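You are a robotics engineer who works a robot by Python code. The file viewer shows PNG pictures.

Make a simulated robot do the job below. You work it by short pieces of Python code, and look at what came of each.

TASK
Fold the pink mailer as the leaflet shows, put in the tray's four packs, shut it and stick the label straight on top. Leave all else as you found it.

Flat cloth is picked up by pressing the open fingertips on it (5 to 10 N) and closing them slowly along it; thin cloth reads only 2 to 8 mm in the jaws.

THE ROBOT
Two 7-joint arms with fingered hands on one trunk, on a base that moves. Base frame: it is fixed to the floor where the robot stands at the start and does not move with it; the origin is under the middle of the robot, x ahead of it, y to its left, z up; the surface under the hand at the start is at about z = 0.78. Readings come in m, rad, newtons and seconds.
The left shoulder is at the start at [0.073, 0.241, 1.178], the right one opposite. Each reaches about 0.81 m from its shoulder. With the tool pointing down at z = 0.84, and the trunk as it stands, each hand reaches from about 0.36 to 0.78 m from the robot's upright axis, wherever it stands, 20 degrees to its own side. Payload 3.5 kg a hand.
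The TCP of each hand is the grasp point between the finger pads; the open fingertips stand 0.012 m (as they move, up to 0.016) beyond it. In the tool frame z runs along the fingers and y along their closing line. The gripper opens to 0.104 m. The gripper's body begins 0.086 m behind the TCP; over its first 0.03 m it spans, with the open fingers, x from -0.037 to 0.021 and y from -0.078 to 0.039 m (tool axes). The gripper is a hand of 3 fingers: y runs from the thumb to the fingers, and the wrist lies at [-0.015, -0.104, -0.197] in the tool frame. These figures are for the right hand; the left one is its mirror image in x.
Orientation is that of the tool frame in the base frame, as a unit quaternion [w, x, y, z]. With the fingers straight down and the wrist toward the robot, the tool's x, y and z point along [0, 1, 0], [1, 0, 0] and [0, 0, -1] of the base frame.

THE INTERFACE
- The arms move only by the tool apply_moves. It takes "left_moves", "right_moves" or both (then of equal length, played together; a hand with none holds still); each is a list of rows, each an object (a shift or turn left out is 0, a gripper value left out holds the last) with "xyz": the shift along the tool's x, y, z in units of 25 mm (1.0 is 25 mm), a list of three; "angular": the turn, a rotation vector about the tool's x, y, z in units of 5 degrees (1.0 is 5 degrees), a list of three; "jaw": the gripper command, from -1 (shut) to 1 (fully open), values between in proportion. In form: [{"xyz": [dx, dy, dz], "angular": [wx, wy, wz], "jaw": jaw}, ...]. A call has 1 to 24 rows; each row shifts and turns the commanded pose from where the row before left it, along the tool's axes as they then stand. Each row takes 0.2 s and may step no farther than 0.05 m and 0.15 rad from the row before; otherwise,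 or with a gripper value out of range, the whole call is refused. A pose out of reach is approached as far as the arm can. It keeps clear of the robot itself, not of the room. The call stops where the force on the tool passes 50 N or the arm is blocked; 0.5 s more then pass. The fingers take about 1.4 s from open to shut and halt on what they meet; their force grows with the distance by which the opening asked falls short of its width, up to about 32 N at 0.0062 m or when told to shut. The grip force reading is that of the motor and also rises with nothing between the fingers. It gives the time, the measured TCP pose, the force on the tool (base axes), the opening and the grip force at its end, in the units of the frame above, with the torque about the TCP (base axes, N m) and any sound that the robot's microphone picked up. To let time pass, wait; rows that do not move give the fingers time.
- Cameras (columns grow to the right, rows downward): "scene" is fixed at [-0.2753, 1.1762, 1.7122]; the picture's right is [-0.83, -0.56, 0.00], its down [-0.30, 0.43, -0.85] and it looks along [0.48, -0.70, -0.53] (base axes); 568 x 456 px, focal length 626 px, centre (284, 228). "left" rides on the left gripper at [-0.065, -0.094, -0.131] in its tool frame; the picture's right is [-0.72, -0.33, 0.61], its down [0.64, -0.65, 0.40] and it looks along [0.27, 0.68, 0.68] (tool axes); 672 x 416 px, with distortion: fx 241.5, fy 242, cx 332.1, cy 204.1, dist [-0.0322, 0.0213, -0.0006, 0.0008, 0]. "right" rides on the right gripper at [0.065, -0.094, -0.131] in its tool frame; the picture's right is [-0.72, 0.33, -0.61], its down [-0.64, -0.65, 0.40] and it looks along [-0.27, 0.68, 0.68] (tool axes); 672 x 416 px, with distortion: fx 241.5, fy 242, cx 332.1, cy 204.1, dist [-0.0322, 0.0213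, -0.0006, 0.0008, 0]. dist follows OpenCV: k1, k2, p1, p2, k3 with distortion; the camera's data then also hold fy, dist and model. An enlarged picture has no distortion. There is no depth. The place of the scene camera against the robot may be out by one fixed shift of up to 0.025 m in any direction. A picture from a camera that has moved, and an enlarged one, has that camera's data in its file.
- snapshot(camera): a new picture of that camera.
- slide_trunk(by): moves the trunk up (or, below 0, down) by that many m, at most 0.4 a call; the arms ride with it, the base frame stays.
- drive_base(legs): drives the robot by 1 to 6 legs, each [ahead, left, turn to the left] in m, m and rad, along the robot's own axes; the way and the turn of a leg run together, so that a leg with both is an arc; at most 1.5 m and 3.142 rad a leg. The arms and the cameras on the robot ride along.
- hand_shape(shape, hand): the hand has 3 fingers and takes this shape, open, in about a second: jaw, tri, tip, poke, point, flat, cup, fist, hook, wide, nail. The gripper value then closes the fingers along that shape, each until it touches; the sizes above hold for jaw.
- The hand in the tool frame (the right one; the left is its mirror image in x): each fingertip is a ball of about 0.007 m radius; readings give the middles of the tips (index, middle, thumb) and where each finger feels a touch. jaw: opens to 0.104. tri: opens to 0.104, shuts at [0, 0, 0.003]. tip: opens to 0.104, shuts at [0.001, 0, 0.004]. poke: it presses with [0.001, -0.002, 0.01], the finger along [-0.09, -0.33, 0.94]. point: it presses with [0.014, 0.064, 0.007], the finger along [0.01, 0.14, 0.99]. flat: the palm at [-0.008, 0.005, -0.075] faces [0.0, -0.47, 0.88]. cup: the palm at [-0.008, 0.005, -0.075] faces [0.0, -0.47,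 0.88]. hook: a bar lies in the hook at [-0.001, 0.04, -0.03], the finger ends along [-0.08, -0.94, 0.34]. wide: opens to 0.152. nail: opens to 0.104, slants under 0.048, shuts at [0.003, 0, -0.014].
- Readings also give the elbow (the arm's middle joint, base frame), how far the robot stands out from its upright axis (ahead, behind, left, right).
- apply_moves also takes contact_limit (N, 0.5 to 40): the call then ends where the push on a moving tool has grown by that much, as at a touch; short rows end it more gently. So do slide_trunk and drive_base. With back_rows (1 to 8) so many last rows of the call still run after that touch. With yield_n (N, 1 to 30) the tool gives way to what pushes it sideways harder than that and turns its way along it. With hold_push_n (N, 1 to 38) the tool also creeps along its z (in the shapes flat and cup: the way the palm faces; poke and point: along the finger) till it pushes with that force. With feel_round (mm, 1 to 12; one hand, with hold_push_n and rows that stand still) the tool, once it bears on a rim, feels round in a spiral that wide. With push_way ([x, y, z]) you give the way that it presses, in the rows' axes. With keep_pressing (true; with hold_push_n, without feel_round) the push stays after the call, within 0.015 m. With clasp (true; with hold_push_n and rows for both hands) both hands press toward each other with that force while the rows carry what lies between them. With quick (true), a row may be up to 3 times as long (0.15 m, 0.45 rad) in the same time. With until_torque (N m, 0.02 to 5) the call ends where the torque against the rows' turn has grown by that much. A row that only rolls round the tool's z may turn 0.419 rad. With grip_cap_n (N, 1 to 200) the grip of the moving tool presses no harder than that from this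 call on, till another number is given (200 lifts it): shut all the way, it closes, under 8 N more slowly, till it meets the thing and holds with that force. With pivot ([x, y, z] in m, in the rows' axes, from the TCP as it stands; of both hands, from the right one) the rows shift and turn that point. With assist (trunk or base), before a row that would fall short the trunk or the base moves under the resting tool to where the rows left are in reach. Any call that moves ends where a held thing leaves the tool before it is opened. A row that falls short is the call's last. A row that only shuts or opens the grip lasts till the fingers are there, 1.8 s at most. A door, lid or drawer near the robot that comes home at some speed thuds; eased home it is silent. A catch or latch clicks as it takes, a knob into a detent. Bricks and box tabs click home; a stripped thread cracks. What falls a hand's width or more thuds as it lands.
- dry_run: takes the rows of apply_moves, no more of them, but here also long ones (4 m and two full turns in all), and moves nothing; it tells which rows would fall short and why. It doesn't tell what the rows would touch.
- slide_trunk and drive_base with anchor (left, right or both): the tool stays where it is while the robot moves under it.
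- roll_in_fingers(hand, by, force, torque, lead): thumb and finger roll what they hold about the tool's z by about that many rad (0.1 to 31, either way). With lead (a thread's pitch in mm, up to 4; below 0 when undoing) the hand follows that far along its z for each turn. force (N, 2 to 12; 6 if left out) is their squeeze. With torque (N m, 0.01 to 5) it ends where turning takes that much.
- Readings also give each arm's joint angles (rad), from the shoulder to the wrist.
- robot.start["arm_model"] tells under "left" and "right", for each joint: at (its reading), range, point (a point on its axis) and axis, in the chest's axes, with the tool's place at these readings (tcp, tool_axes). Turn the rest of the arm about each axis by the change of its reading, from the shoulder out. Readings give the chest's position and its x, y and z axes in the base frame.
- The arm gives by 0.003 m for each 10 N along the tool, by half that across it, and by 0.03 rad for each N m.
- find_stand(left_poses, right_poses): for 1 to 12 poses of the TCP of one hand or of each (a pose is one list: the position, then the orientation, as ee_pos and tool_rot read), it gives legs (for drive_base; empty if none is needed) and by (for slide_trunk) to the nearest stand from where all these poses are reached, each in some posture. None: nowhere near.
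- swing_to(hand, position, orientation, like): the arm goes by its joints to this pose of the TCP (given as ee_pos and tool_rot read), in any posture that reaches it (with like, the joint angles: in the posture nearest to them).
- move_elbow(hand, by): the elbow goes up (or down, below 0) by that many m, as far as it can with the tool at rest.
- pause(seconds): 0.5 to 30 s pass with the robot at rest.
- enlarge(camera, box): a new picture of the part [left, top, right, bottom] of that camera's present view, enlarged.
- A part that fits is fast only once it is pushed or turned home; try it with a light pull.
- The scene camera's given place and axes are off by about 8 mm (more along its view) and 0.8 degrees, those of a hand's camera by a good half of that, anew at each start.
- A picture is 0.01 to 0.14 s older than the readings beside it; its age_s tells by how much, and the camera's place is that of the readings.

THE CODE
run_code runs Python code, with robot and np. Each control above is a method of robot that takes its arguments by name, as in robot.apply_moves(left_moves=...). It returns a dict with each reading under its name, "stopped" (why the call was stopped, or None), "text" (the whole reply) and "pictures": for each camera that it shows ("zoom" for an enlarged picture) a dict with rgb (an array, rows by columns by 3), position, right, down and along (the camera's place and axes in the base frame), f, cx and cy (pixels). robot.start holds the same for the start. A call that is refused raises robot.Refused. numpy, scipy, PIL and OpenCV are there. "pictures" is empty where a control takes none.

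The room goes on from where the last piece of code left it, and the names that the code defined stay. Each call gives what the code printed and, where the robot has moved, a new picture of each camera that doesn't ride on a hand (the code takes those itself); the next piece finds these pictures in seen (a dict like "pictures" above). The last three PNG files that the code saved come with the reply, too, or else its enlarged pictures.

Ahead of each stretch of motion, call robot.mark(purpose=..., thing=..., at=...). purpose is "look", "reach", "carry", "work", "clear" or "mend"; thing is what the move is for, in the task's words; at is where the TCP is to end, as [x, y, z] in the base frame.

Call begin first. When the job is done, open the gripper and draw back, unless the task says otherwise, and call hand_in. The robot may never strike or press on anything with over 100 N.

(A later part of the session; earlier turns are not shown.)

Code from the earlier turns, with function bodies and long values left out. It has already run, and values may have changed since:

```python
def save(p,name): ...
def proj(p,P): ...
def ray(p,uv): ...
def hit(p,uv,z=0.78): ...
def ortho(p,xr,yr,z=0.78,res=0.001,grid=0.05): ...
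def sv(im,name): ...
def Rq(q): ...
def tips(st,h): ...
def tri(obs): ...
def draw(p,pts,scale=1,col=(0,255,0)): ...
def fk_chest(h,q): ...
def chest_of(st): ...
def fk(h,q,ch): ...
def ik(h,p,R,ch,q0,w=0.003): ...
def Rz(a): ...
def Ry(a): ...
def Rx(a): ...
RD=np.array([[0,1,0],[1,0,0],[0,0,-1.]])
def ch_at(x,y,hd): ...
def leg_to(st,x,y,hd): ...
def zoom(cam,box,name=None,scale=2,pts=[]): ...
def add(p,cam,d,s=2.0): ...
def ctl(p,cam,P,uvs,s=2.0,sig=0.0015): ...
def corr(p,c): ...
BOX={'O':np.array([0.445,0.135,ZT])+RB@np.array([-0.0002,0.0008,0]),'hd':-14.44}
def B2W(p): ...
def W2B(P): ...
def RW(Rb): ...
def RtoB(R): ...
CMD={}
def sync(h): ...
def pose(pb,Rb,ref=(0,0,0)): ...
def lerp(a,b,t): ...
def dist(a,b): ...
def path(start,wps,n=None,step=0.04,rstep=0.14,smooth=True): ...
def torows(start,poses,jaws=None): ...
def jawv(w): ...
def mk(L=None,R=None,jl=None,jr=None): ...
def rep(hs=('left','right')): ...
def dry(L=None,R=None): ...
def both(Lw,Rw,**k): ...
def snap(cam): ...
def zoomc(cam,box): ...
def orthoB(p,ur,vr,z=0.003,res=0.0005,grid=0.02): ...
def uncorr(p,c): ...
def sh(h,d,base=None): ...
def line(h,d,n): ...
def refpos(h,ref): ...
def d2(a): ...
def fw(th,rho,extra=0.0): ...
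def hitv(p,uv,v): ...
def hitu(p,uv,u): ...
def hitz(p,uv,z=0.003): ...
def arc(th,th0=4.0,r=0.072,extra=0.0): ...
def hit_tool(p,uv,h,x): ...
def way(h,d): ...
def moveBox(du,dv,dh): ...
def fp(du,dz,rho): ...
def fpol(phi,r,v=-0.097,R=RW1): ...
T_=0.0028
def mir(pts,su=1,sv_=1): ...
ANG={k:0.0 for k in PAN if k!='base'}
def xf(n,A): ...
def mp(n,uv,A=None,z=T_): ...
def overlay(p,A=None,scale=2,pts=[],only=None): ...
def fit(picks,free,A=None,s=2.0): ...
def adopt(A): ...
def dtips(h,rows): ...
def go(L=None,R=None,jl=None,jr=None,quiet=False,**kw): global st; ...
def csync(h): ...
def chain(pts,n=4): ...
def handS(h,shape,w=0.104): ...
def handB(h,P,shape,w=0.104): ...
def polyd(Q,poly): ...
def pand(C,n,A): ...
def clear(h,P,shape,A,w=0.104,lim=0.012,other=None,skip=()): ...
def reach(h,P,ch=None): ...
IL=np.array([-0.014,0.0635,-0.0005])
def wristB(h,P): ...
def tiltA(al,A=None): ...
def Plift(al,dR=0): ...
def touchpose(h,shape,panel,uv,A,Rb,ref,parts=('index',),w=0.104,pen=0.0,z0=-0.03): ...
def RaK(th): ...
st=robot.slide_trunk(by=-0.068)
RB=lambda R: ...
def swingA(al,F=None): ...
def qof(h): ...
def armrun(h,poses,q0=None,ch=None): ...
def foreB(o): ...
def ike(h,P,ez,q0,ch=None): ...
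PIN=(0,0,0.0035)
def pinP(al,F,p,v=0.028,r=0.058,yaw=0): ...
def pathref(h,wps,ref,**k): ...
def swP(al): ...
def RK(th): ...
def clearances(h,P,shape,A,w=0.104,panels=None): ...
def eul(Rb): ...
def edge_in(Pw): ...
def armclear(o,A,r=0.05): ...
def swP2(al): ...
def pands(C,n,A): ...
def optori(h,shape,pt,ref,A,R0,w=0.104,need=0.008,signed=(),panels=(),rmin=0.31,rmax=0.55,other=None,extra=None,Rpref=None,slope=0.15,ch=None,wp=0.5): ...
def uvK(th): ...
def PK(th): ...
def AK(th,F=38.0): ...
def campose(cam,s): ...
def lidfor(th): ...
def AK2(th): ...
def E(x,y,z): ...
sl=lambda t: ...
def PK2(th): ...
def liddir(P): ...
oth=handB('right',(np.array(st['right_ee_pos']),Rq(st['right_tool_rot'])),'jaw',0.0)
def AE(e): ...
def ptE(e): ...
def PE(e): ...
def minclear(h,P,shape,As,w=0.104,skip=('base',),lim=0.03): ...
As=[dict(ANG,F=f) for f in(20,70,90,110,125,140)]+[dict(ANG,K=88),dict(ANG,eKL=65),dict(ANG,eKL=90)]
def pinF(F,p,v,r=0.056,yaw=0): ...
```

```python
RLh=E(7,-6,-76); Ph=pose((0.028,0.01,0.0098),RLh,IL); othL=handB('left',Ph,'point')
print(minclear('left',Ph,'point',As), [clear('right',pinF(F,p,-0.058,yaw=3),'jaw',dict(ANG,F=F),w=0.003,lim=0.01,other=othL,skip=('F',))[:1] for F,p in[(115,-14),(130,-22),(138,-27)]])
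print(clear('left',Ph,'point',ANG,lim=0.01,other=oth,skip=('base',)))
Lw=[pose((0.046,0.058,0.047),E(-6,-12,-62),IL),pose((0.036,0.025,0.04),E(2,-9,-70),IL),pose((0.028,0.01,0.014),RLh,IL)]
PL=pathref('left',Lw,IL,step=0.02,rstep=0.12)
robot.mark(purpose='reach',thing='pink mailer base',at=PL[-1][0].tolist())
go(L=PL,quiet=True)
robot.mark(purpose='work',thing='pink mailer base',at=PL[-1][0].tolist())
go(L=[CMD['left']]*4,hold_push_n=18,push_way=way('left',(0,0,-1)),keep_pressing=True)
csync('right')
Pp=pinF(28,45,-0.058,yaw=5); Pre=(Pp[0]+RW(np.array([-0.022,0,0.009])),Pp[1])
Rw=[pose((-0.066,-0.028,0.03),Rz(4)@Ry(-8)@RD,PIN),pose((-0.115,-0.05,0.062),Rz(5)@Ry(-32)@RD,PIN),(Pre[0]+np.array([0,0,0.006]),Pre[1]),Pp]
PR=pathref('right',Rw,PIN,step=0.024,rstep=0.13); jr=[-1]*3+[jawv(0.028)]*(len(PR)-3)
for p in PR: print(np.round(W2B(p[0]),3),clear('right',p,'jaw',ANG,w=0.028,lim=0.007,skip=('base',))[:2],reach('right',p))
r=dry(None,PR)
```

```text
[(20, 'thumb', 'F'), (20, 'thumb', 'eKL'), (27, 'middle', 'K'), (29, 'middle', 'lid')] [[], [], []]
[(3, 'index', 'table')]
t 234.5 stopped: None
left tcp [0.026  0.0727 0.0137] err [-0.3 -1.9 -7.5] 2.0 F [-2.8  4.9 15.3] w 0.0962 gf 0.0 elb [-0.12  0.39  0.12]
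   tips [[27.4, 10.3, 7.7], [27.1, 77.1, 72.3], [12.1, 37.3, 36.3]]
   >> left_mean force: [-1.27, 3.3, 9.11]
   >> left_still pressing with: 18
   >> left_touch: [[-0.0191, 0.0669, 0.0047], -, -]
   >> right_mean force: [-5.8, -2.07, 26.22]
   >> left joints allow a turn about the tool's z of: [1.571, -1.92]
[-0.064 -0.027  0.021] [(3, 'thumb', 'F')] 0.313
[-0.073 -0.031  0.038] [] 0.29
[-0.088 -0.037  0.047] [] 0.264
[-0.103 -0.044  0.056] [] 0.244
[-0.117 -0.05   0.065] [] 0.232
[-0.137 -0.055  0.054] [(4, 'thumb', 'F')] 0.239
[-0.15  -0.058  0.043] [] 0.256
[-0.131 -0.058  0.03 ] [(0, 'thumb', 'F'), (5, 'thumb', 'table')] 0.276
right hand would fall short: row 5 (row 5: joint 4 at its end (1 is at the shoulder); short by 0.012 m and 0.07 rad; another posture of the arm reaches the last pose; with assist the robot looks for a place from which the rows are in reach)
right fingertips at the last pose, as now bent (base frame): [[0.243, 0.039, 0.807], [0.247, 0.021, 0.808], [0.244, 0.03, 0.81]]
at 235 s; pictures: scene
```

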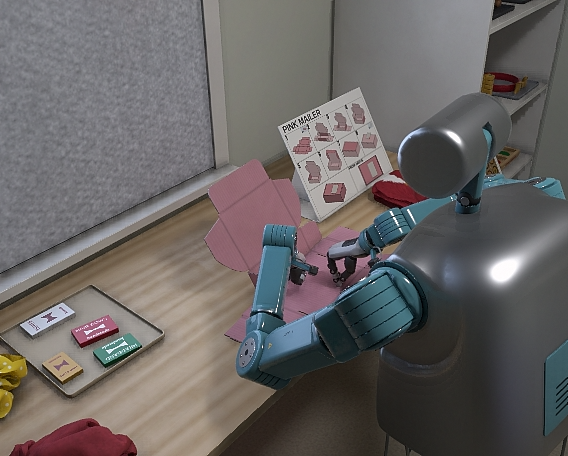

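```python
Pp=pinF(27,45,-0.058,yaw=5)
Rw=[pose((-0.064,-0.028,0.028),Rz(6)@Ry(-10)@RD,PIN),pose((-0.10,-0.048,0.048),Rz(14)@Ry(-36)@RD,PIN),pose((-0.147,-0.058,0.052),Rz(10)@Ry(-46)@RD,PIN),pose((-0.152,-0.058,0.036),Rz(6)@Ry(-45)@RD,PIN),Pp]
PR=pathref('right',Rw,PIN,step=0.02,rstep=0.13); n=len(PR); jr=[-1]*(n-5)+[jawv(0.028)]*5
for p,j in zip(PR,jr): print(np.round(W2B(p[0]),3),clear('right',p,'jaw',ANG,w=(j+1)*0.052,lim=0.007,skip=('base',))[:2],reach('right',p))
r=dry(None,PR)
if 'short' not in r['text']:
    robot.mark(purpose='reach',thing='pink mailer front wall',at=Pp[0].tolist())
    go(R=PR,jr=jr); rep(('left',))
    pL=snap('left'); pR=snap('right'); zS=zoomc('scene',[207,175,407,355])
    sv(overlay(zS),'a.png'); sv(overlay(pL),'b.png'); sv(overlay(pR),'c.png')
```

```text
[-0.063 -0.027  0.019] [(7, 'thumb', 'F'), (7, 'thumb', 'table')] 0.314
[-0.068 -0.03   0.033] [] 0.296
[-0.078 -0.035  0.038] [] 0.279
[-0.088 -0.041  0.044] [] 0.269
[-0.098 -0.046  0.049] [] 0.266
[-0.113 -0.051  0.052] [(7, 'thumb', 'F')] 0.262
[-0.132 -0.055  0.053] [(1, 'thumb', 'F')] 0.256
[-0.15  -0.058  0.052] [] 0.255
[-0.15  -0.058  0.037] [] 0.263
[-0.132 -0.058  0.029] [(1, 'thumb', 'F'), (4, 'thumb', 'table')] 0.277
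every row is in reach
right fingertips at the last pose, as now bent (base frame): [[0.243, 0.039, 0.806], [0.246, 0.021, 0.807], [0.244, 0.03, 0.809]]
t 237.6 stopped: None
right tcp [-0.1329 -0.0575  0.029 ] err [-1.1  0.7 -0.3] 0.34 F [-1.   0.   0.5] w 0.0274 gf 0.2 elb [-0.49 -0.31  0.19]
   tips [[-115.9, -49.9, 40.4], [-114.4, -66.5, 41.1], [-146.2, -59.3, 11.4]]
   >> left_still pressing with: 18
   >> left_touch: [[-0.0176, 0.069, 0.0047], -, -]
   >> right joints allow a turn about the tool's z of: [2.269, -1.571]
t 237.6 stopped: None
left tcp [0.0285 0.0731 0.0128] err [ 2.7 -1.2  5.9] 2.93 F [-2.9  5.3 18.2] w 0.0 gf 0.0 elb [-0.12  0.39  0.12]
   tips [[30.1, 8.3, 7.8], [29.6, 78.3, 71.3], [14.6, 38.0, 36.0]]
   >> left_still pressing with: 18
   >> left_touch: [[-0.0176, 0.069, 0.0047], -, -]
   >> right joints allow a turn about the tool's z of: [2.269, -1.571]
at 238 s; pictures: scene, a.png, b.png, c.png
```

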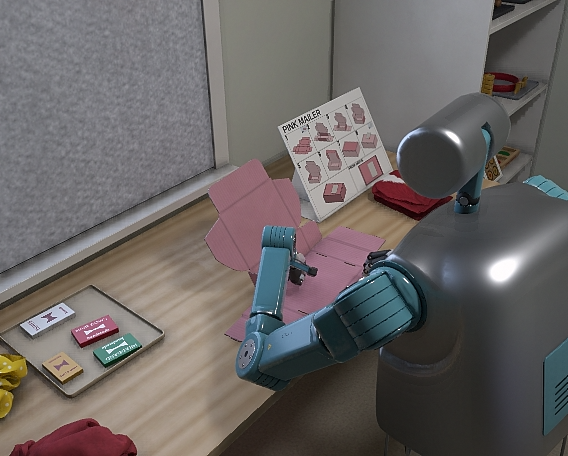

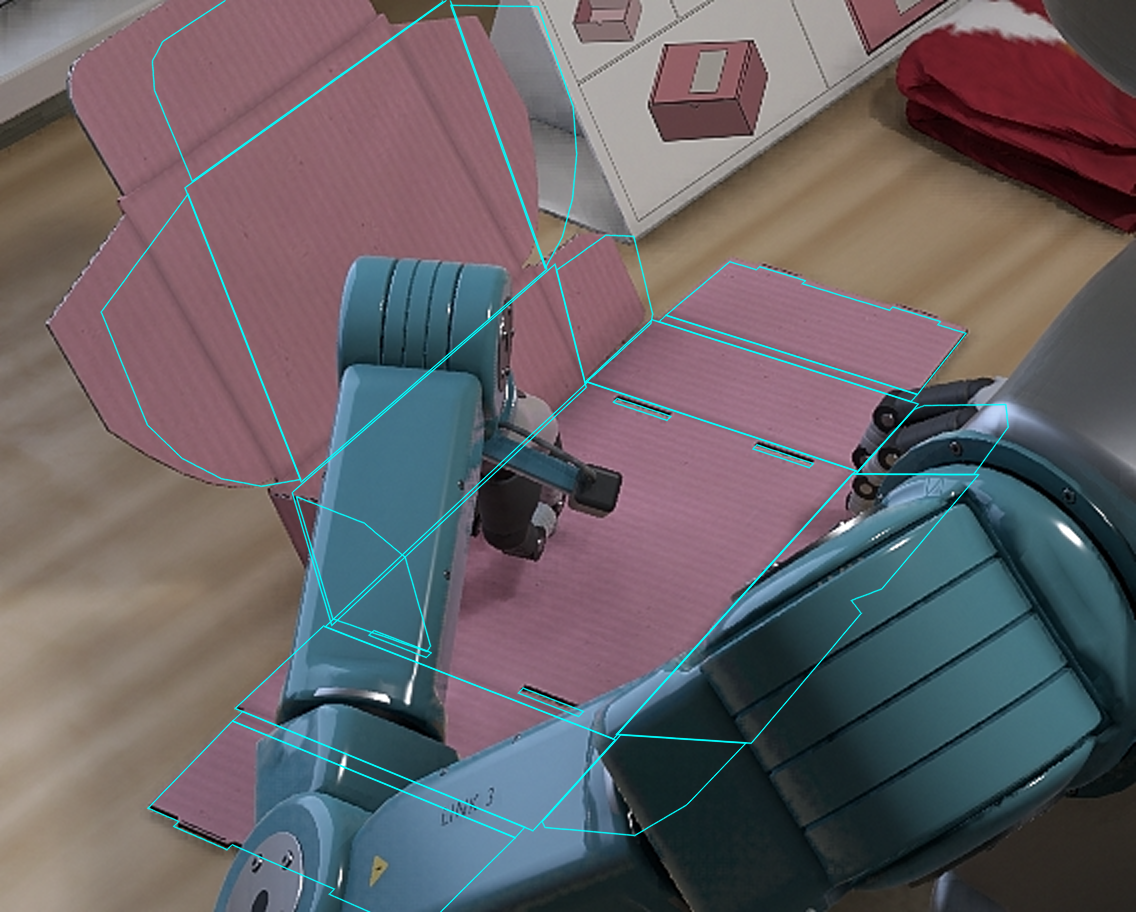

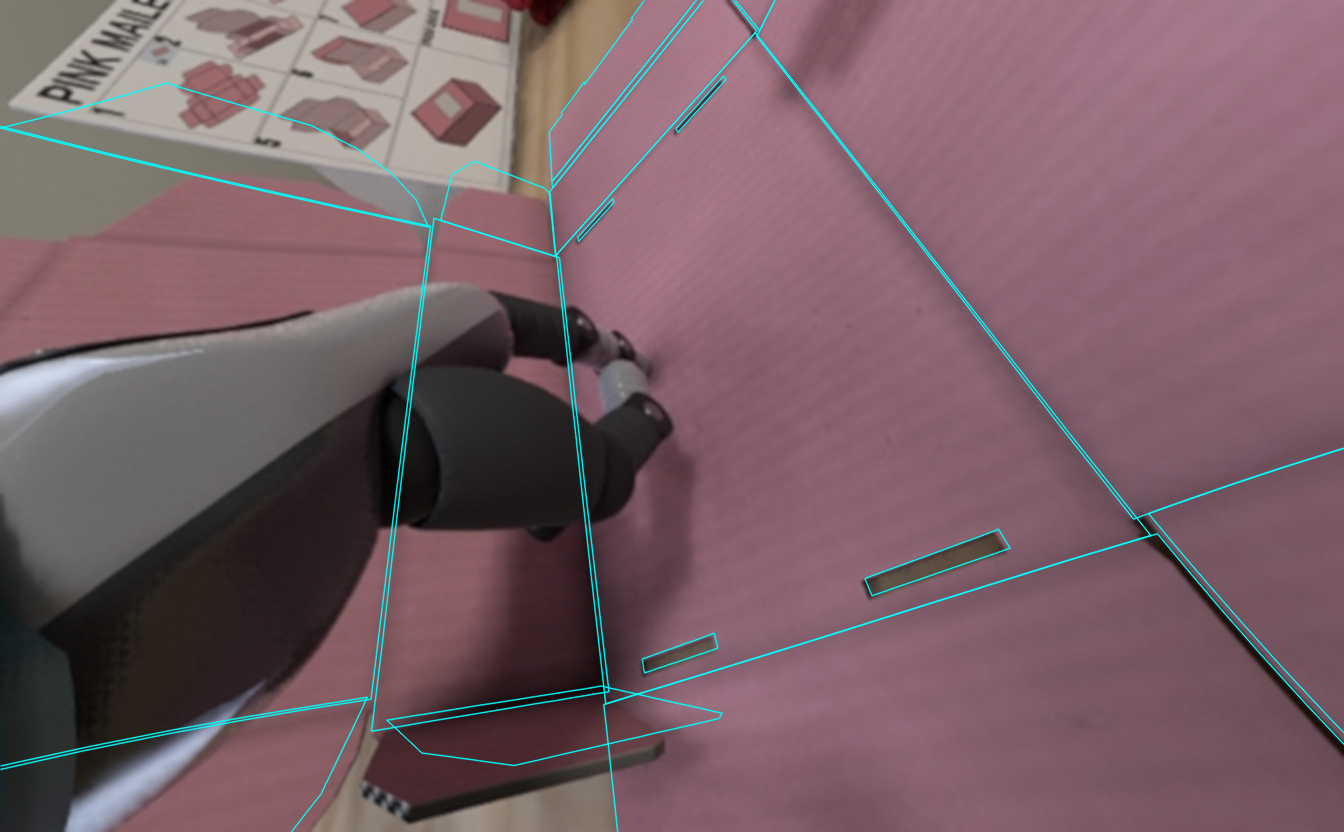

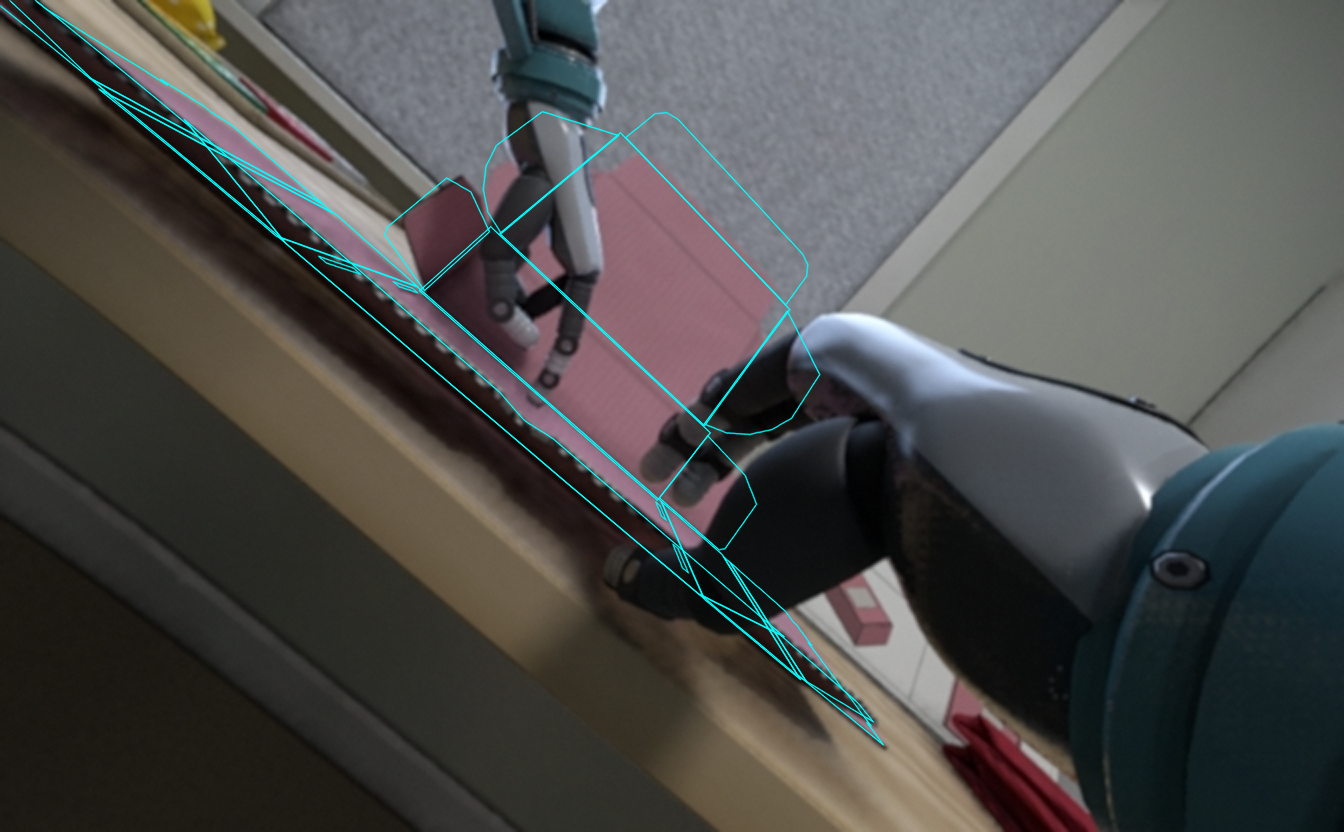

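```python
picks=[(zS,'dL',(0.277,0.176),(48,323)),(zS,'dL',(0.219,0.176),(104,428)),(zS,'lid',(0.3085,0.113),(119,200)),(zS,'eKR',(0.1337,-0.1945),(614,236)),(zS,'lid',(0.154,-0.113),(525,268)),(zS,'dR',(0.277,-0.176),(477,17)),(zS,'K',(0.153,0.121),(272,494)),
(pL,'eKL',(0.1337,0.1945),(408,806)),(pL,'eKL',(0.086,0.1945),(652,745)),(pL,'eKL',(0.1462,0.17),(366,782)),(pR,'eKL',(0.1337,0.1945),(462,180)),(pR,'eKL',(0.086,0.1945),(405,217))]
A1=fit(picks,['K','lid','eKL'],dict(ANG,K=63,eKL=66)); adopt(A1)
sv(overlay(pL),'b.png')
```

```text
{'K': np.float64(61.6), 'lid': np.float64(-3.8), 'eKL': np.float64(74.1)} res mm [-0.8  1.5  1.5  3.  -0.1  0.   0.9  0.5 -1.9  1.6  2.6  0.1 -2.8 -0.5  1.3 -0.2  0.9  0.4 -0.6 -1.4  0.3 -5.1  0.4 -4.8]
at 238 s; pictures: b.png
```

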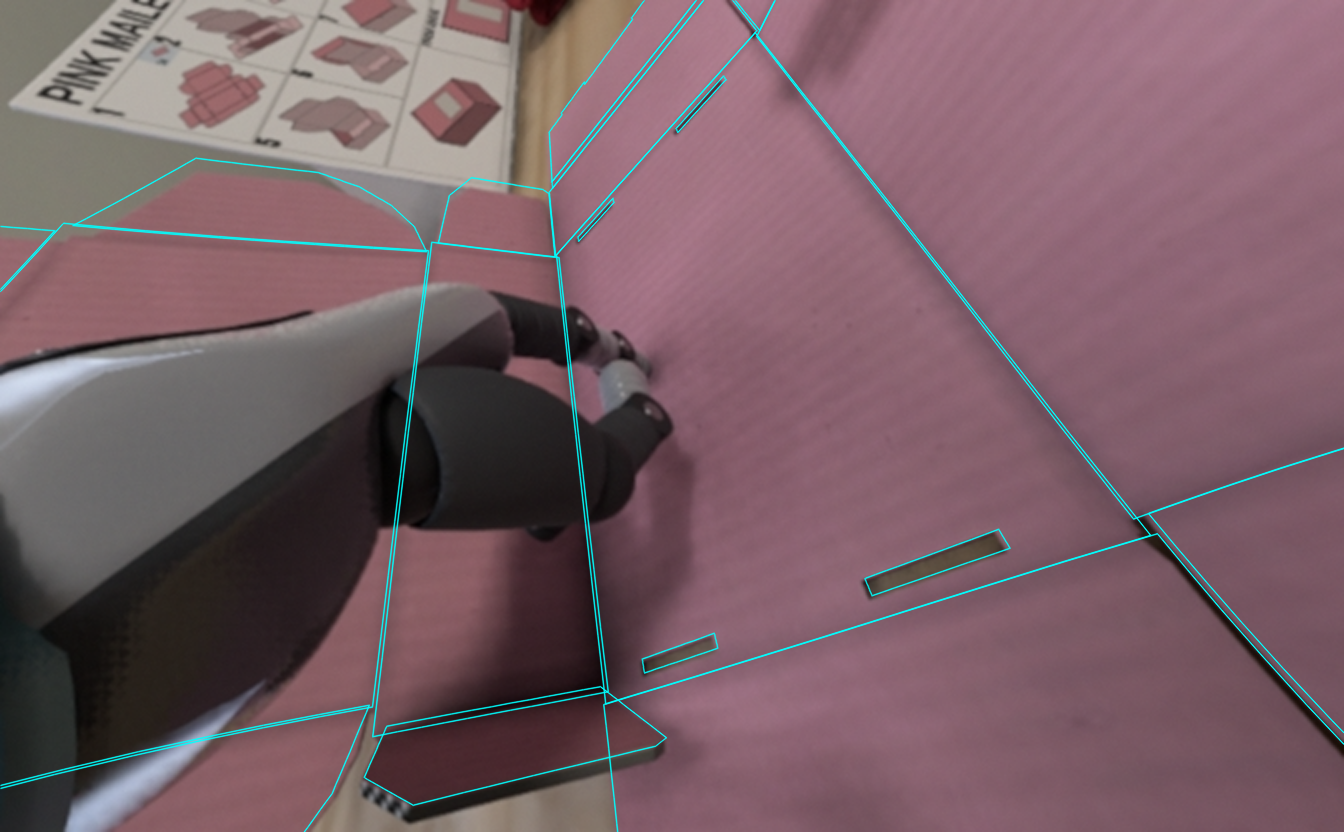

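```python
P=sh('right',(0.004,0,-0.0005))
robot.mark(purpose='work',thing='pink mailer front wall',at=pinF(136,-26,-0.058)[0].tolist())
go(R=[P,P],jr=[None,-1],grip_cap_n=26)
pin0=W2B(tips(st,'right')); c=(pin0[:2].mean(0)+pin0[2])/2; r0=float(np.hypot(c[0]+0.0795,c[2]-T_/2)); print(c,r0,np.degrees(np.arctan2(c[2]-T_/2,-0.0795-c[0])))
ok=st['right_finger_force']>15 and st['right_gripper_width']>0.0003
Fs=[38,50,62,74,86,98,109,119,128,135]
PR=[pinF(F,np.interp(F,[28,60,90,135],[45,25,3,-25]),-0.058,r=min(r0,0.056),yaw=np.interp(F,[28,90],[5,1])) for F in Fs]
print([reach('right',p) for p in PR]); r=dry(None,PR)
if ok and 'short' not in r['text']:
    go(R=PR); rep(('left',))
    A=dict(ANG,F=135)
    pL=snap('left'); pR=snap('right'); zS=zoomc('scene',[207,175,407,355])
    sv(overlay(zS,A),'a.png'); sv(overlay(pL,A),'b.png'); sv(overlay(pR,A),'c.png')
```

```text
t 239.7 stopped: None
right tcp [-0.1277 -0.0591  0.0288] err [ 0.2 -0.9  0. ] 0.55 F [4.8 0.1 2.1] w 0.0004 gf 26.4 elb [-0.48 -0.31  0.18]
   tips [[-123.3, -51.7, 27.2], [-123.5, -70.6, 29.4], [-132.7, -58.2, 21.4]]
   >> left_still pressing with: 18
   >> left_touch: [[-0.0173, 0.0683, 0.005], -, -]
   >> right_touch: [[0.0078, -0.0002, 0.0056], [-0.0086, -0.0009, 0.0057], [0.0017, -0.0065, -0.0028]]
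   >> right joints allow a turn about the tool's z of: [2.269, -1.571]
[-0.128  -0.0597  0.0249] 0.05389590310954926 25.799201904554824
[0.256, 0.243, 0.241, 0.254, 0.28, 0.313, 0.345, 0.376, 0.405, 0.427]
every row is in reach
right fingertips at the last pose, as now bent (base frame): [[0.336, 0.043, 0.817], [0.338, 0.025, 0.819], [0.326, 0.037, 0.824]]
Traceback (most recent call last):
  File "code133", line 10, in <module>
    go(R=PR); rep(('left',))
    ~~^^^^^^
  File "code58", line 11, in go
    a,ends=mk(L,R,jl,jr); st=robot.apply_moves(**a,**kw); LOG.append(st)
                             ~~~~~~~~~~~~~~~~~^^^^^^^^^^
Refused: row 4 steps farther than a row can; nothing moved
at 240 s; pictures: scene
```

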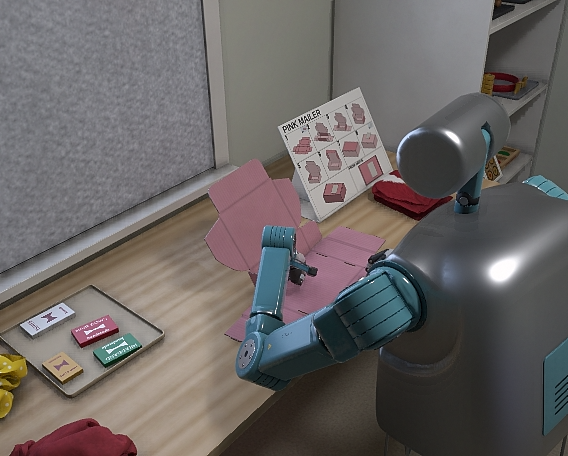

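```python
def pF(F): return pinF(F,np.interp(F,[28,60,90,135],[45,25,3,-25]),-0.0585,r=0.0525,yaw=np.interp(F,[28,90],[5,1]))
PR=[pF(F) for F in np.linspace(28,135,12)[1:]]
go(R=PR); rep(('left',))
A=dict(ANG,F=135)
pL=snap('left'); pR=snap('right'); zS=zoomc('scene',[207,175,407,355])
sv(overlay(zS,A),'a.png'); sv(overlay(pL,A),'b.png'); sv(overlay(pR,A),'c.png')
```

```text
t 242.3 stopped: None
right tcp [-0.0413 -0.057   0.0459] err [-0.4  1.5  4.2] 0.27 F [ 0.5 -1.9  7.4] w 0.0002 gf 25.8 elb [-0.26 -0.25  0.24]
   tips [[-41.7, -49.8, 41.3], [-39.2, -67.8, 41.1], [-48.2, -57.3, 48.1]]
   >> left_still pressing with: 18
   >> left_touch: [[-0.0176, 0.0682, 0.005], -, -]
   >> right_touch: [[0.007, -0.0013, 0.0033], [-0.0103, -0.0014, 0.002], [0.0002, -0.0038, 0.0019]]
   >> right joints allow a turn about the tool's z of: [2.094, -1.745]
t 242.3 stopped: None
left tcp [0.0274 0.0712 0.0131] err [ 1.5 -3.   6.2] 2.8 F [-0.8  3.2 16.9] w 0.0 gf 0.1 elb [-0.12  0.39  0.11]
   tips [[29.2, 6.4, 8.0], [28.6, 76.4, 71.7], [13.7, 36.0, 36.3]]
   >> left_still pressing with: 18
   >> left_touch: [[-0.0176, 0.0682, 0.005], -, -]
   >> right_touch: [[0.007, -0.0013, 0.0033], [-0.0103, -0.0014, 0.002], [0.0002, -0.0038, 0.0019]]
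   >> right joints allow a turn about the tool's z of: [2.094, -1.745]
at 242 s; pictures: scene, a.png, b.png, c.png
```

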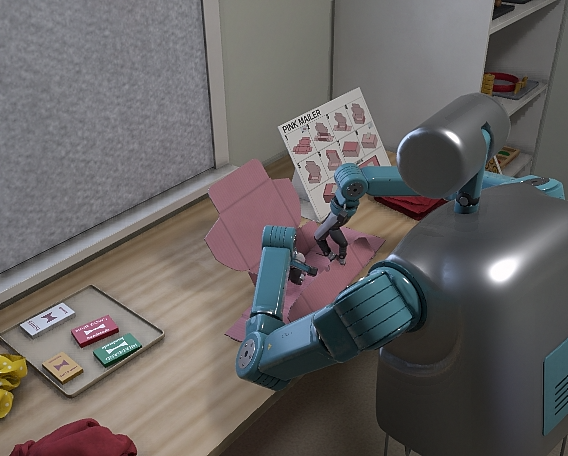

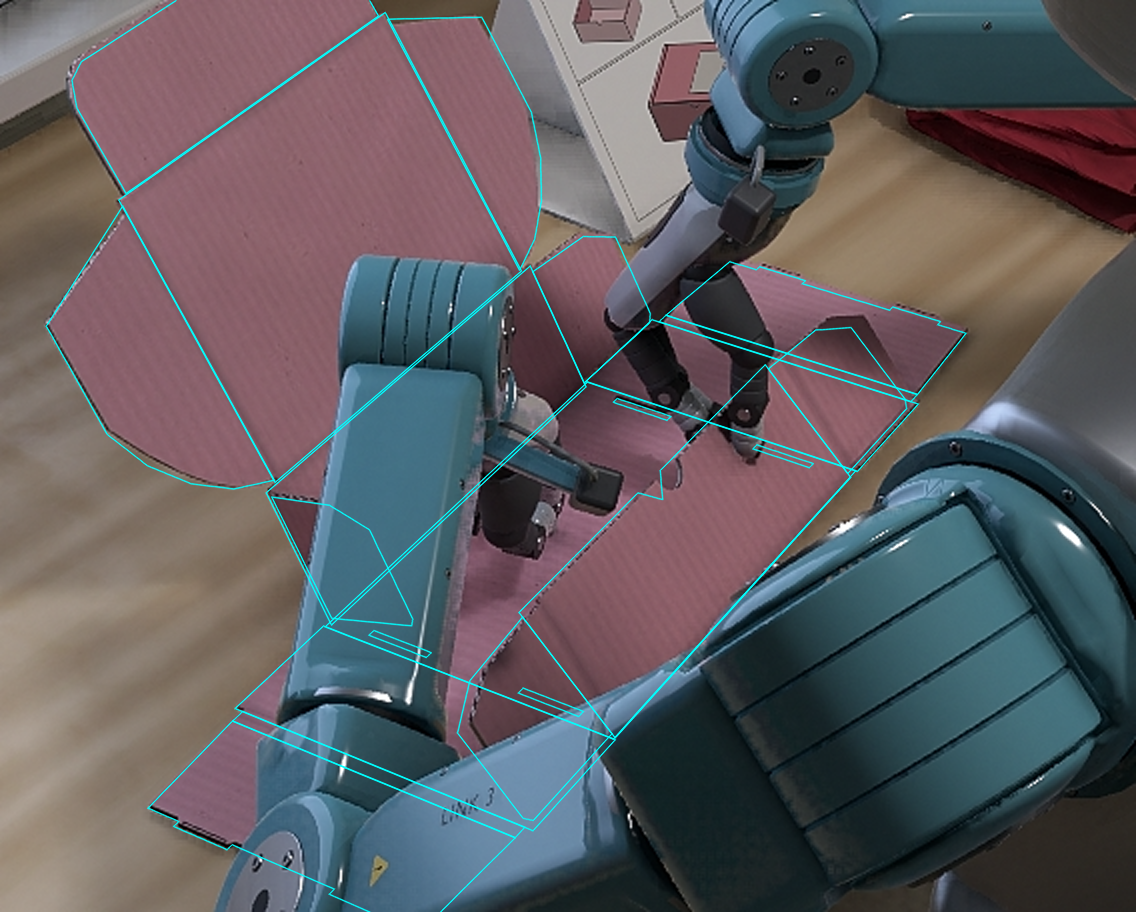

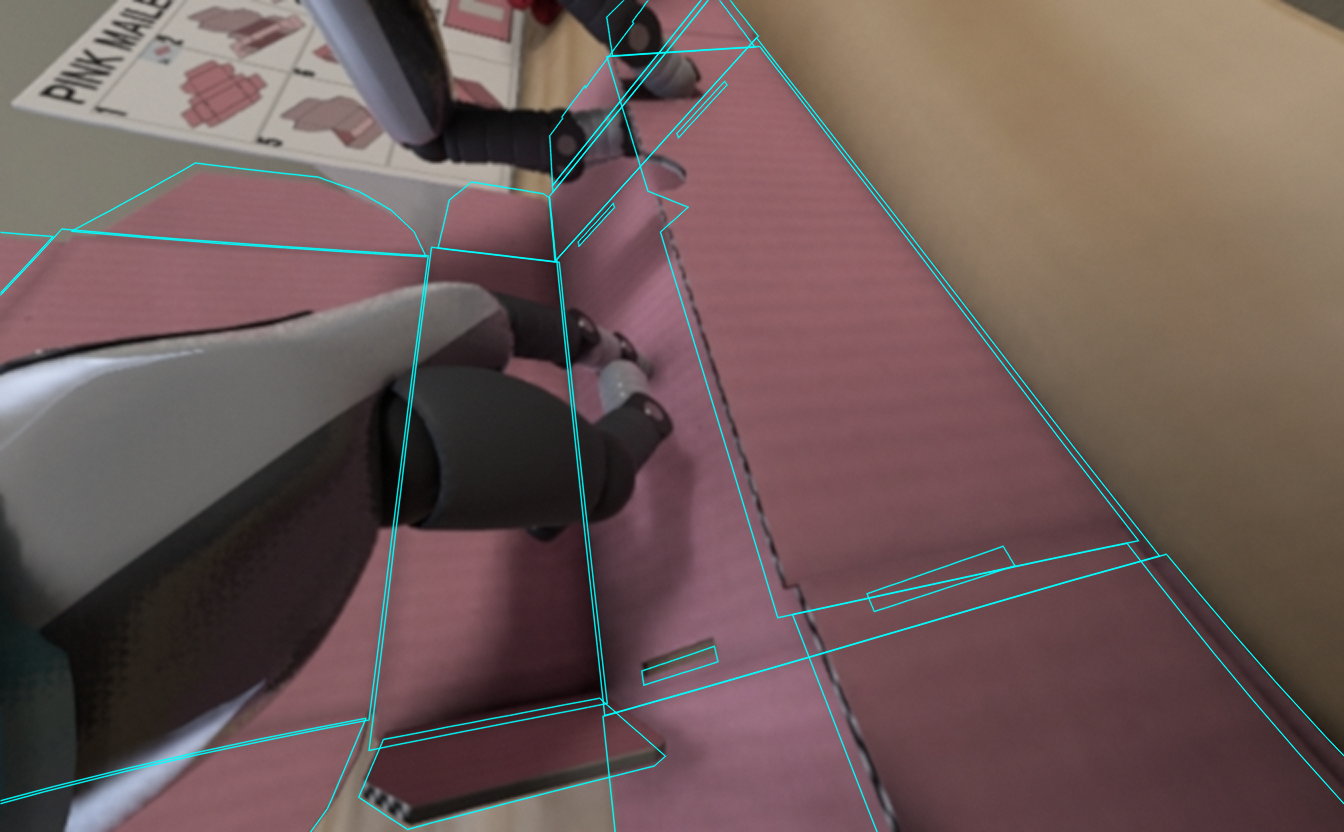

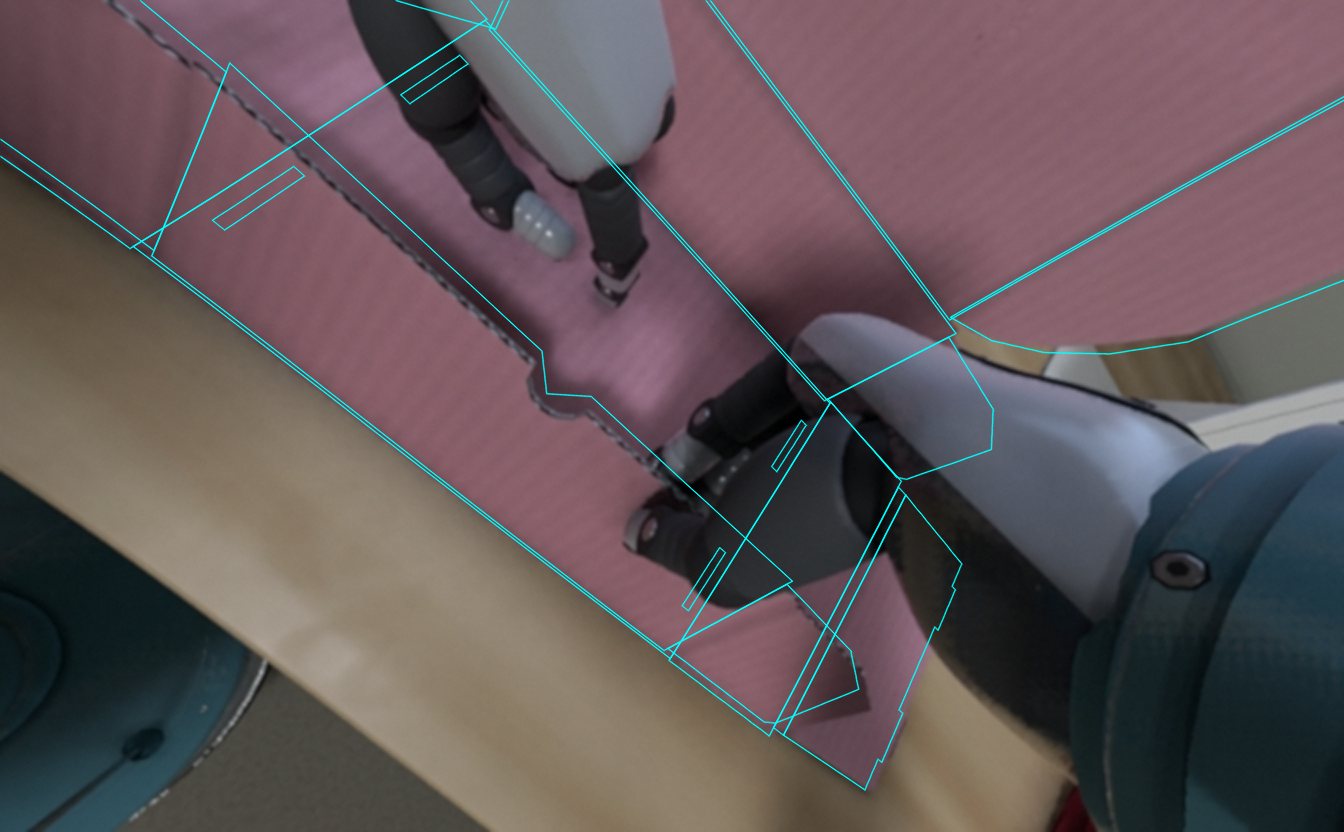

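```python
BOX0=dict(BOX)
def pH(F,v=-0.0585,yaw=0): return pinF(F,np.interp(F,[28,60,90,135],[45,25,3,-25]),v,r=0.054,yaw=yaw)
back=[pF(F) for F in (124,112,100)]+[pH(87)]
TGT=dict(O=np.array([0.337,0.166,0.78]),hd=-21.0)
BOX.update(TGT)
print('edge dist mm',{n:round(1000*float(edge_in(B2W((*p,0))))) for n,p in dict(iRc=(-0.073,-0.2737),iRm=(-0.075,-0.245),FR=(-0.0795,-0.1245),F0=(-0.0795,0),Lpin=(-0.0795,0.045)).items()})
Pq=pH(87); ANG.update(F=87.0,eFL=0.0)
oth=handB('right',Pq,'jaw',0.003)
def AEF(e): return dict(ANG,eFL=e)
def ptEF(e): return mp('eFL',(-0.0795-0.036,0.12+0.056),AEF(e),z=-0.0072)
Rk=E(-15,-20,-55); KEYF={}; prev=None; q=qof('left')
for e in(0,25,50,75,100,125,150):
    A=AEF(e); pt=ptEF(e)
    Rpref=E(np.interp(e,[0,90,150],[-12,-22,-8]),np.interp(e,[0,90,150],[-20,0,12]),np.interp(e,[0,90,150],[-62,-82,-100]))
    Rk,c=optori('left','point',pt,IL,A,Rk,signed=['eFL'],panels=['dL','lid','K','F','eKL','oL','iL'],need=0.012,slope=0.22,rmin=0.29,rmax=0.555,other=oth,Rpref=Rpref,wp=1.0)
    P=pose(pt,Rk,IL); KEYF[e]=Rk
    o=armrun('left',path(prev or CMD['left'],[P],n=3),q)[-1]; q=o['q']; prev=P
    print(e,eul(Rk),round(c,2),np.round(pt,3),wristB('left',P),reach('left',P),'m %.2f j%d'%(o['m'],o['j']),[x for x in clear('left',P,'point',A,lim=0.016,other=oth)],armclear(o,A))
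PLpre=pose(ptEF(0)+[-0.022,0,0.004],KEYF[0],IL)
PLw1=pose((-0.05,0.2,0.125),E(-10,-12,-60),IL)
BOX.update(BOX0)
r=dry(None,back+path(back[-1],[Pq],n=8))
```

```text
edge dist mm {'iRc': -40, 'iRm': -34, 'FR': -4, 'F0': 32, 'Lpin': 44}
0 [-13. -20. -58.] 0.01 [-0.09   0.176  0.037] [-0.216  0.367  0.159] 0.308 m 0.29 j3 [(0, 'index', 'eFL')] (0.107, 'table')
25 [-14. -17. -63.] 0.02 [-0.066  0.174  0.038] [-0.17   0.374  0.167] 0.339 m 0.41 j3 [(0, 'index', 'eFL')] (0.105, 'table')
50 [-16. -13. -69.] 0.02 [-0.044  0.163  0.039] [-0.122  0.374  0.169] 0.373 m 0.56 j3 [(0, 'index', 'eFL')] (0.096, 'table')
75 [-18.  -8. -74.] 0.03 [-0.03   0.143  0.04 ] [-0.076  0.364  0.169] 0.405 m 0.70 j5 [(0, 'index', 'eFL')] (0.085, 'table')
100 [-19.  -3. -80.] 0.03 [-0.025  0.119  0.04 ] [-0.037  0.344  0.169] 0.43 m 0.59 j5 [(0, 'index', 'eFL')] (0.078, 'table')
125 [-17.   2. -86.] 0.04 [-0.031  0.095  0.04 ] [-0.007  0.313  0.179] 0.444 m 0.48 j5 [(0, 'index', 'eFL')] (0.078, 'table')
150 [-13.   8. -93.] 0.05 [-0.046  0.076  0.039] [0.017 0.279 0.188] 0.455 m 0.37 j5 [(0, 'index', 'eFL')] (0.08, 'table')
every row is in reach
right fingertips at the last pose, as now bent (base frame): [[0.243, 0.147, 0.834], [0.237, 0.13, 0.835], [0.232, 0.144, 0.836]]
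at 242 s; pictures: scene
```

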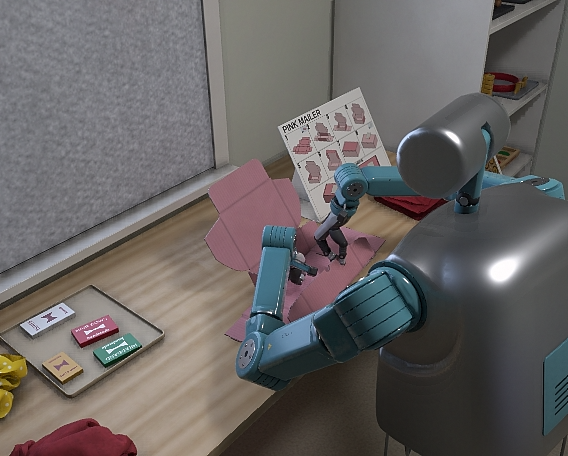

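```python
TGT=dict(O=np.array([0.342,0.166,0.78]),hd=-21.0)
def pH(F,v=-0.0585,yaw=0,r=0.056): return pinF(F,np.interp(F,[28,60,90,135],[45,25,3,-25]),v,r=r,yaw=yaw)
back=[pF(123),pF(111),pH(99,r=0.055),pH(87)]
go(R=back,quiet=True)
csync('left')
Lup=[pose((0.028,0.012,0.05),E(5,-6,-76),IL),pose((0.015,0.03,0.105),E(0,-7,-75),IL)]
BOX.update(TGT); Pq=pH(87); PLpre=pose(ptEF(0)+[-0.025,0,0.006],KEYF[0],IL); PLw1=pose((-0.03,0.16,0.125),E(-10,-12,-60),IL); PLw2=pose((-0.112,0.18,0.10),KEYF[0],IL); BOX.update(BOX0)
PL=pathref('left',Lup,IL,n=4); keep=CMD['left']; CMD['left']=PL[-1]; PL+=pathref('left',[PLw1,PLw2],IL,n=9); CMD['left']=keep
PR=[CMD['right']]*3+path(CMD['right'],[Pq],n=10)
for i,(a,b) in enumerate(zip(PL,PR)):
    t=max(0,(i-2)/10); BOX.update(O=BOX0['O']*(1-t)+TGT['O']*t,hd=BOX0['hd']*(1-t)+TGT['hd']*t)
    c=clear('left',a,'point',ANG,lim=0.015,other=handB('right',b,'jaw',0.003),skip=('base',))
    if c: print(i,c[:3])
BOX.update(BOX0)
r=dry(PL,PR)
if 'short' not in r['text']:
    robot.mark(purpose='carry',thing='pink mailer',at=Pq[0].tolist())
    go(L=PL,R=PR,quiet=True); BOX.update(TGT); rep()
    pL=snap('left'); pR=snap('right'); zS=zoomc('scene',[167,155,427,375])
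    sv(overlay(zS),'a.png'); sv(overlay(pL),'b.png'); sv(overlay(pR),'c.png')
```

```text
every row is in reach
left fingertips at the last pose, as now bent (base frame): [[0.302, 0.375, 0.879], [0.298, 0.463, 0.91], [0.286, 0.413, 0.891]]
right fingertips at the last pose, as now bent (base frame): [[0.249, 0.147, 0.836], [0.243, 0.13, 0.837], [0.236, 0.144, 0.838]]
t 247.4 stopped: None
left tcp [-0.1324  0.2384  0.0754] err [-0.6  0.3 -3. ] 0.33 F [ 0.1 -0.8  0.1] w 0.0961 gf 0.0 elb [-0.49  0.38  0.11]
   tips [[-113.2, 181.3, 96.5], [-148.1, 262.3, 126.8], [-141.7, 210.2, 108.3]]
right tcp [-0.0837 -0.0586  0.0592] err [-0.9 -0.1 -1.6] 0.21 F [0.3 0.6 0.4] w 0.0002 gf 25.8 elb [-0.07 -0.32  0.24]
   tips [[-80.4, -53.0, 55.7], [-80.7, -68.5, 57.1], [-91.1, -58.8, 56.1]]
   >> right_touch: [[0.0057, -0.0027, 0.0036], [-0.0101, -0.0015, 0.0033], [-0.0001, -0.0053, 0.0011]]
   >> left joints allow a turn about the tool's z of: [3.316, -0.349]
   >> right joints allow a turn about the tool's z of: [0.873, -1.571]
at 247 s; pictures: scene, a.png, b.png, c.png
```

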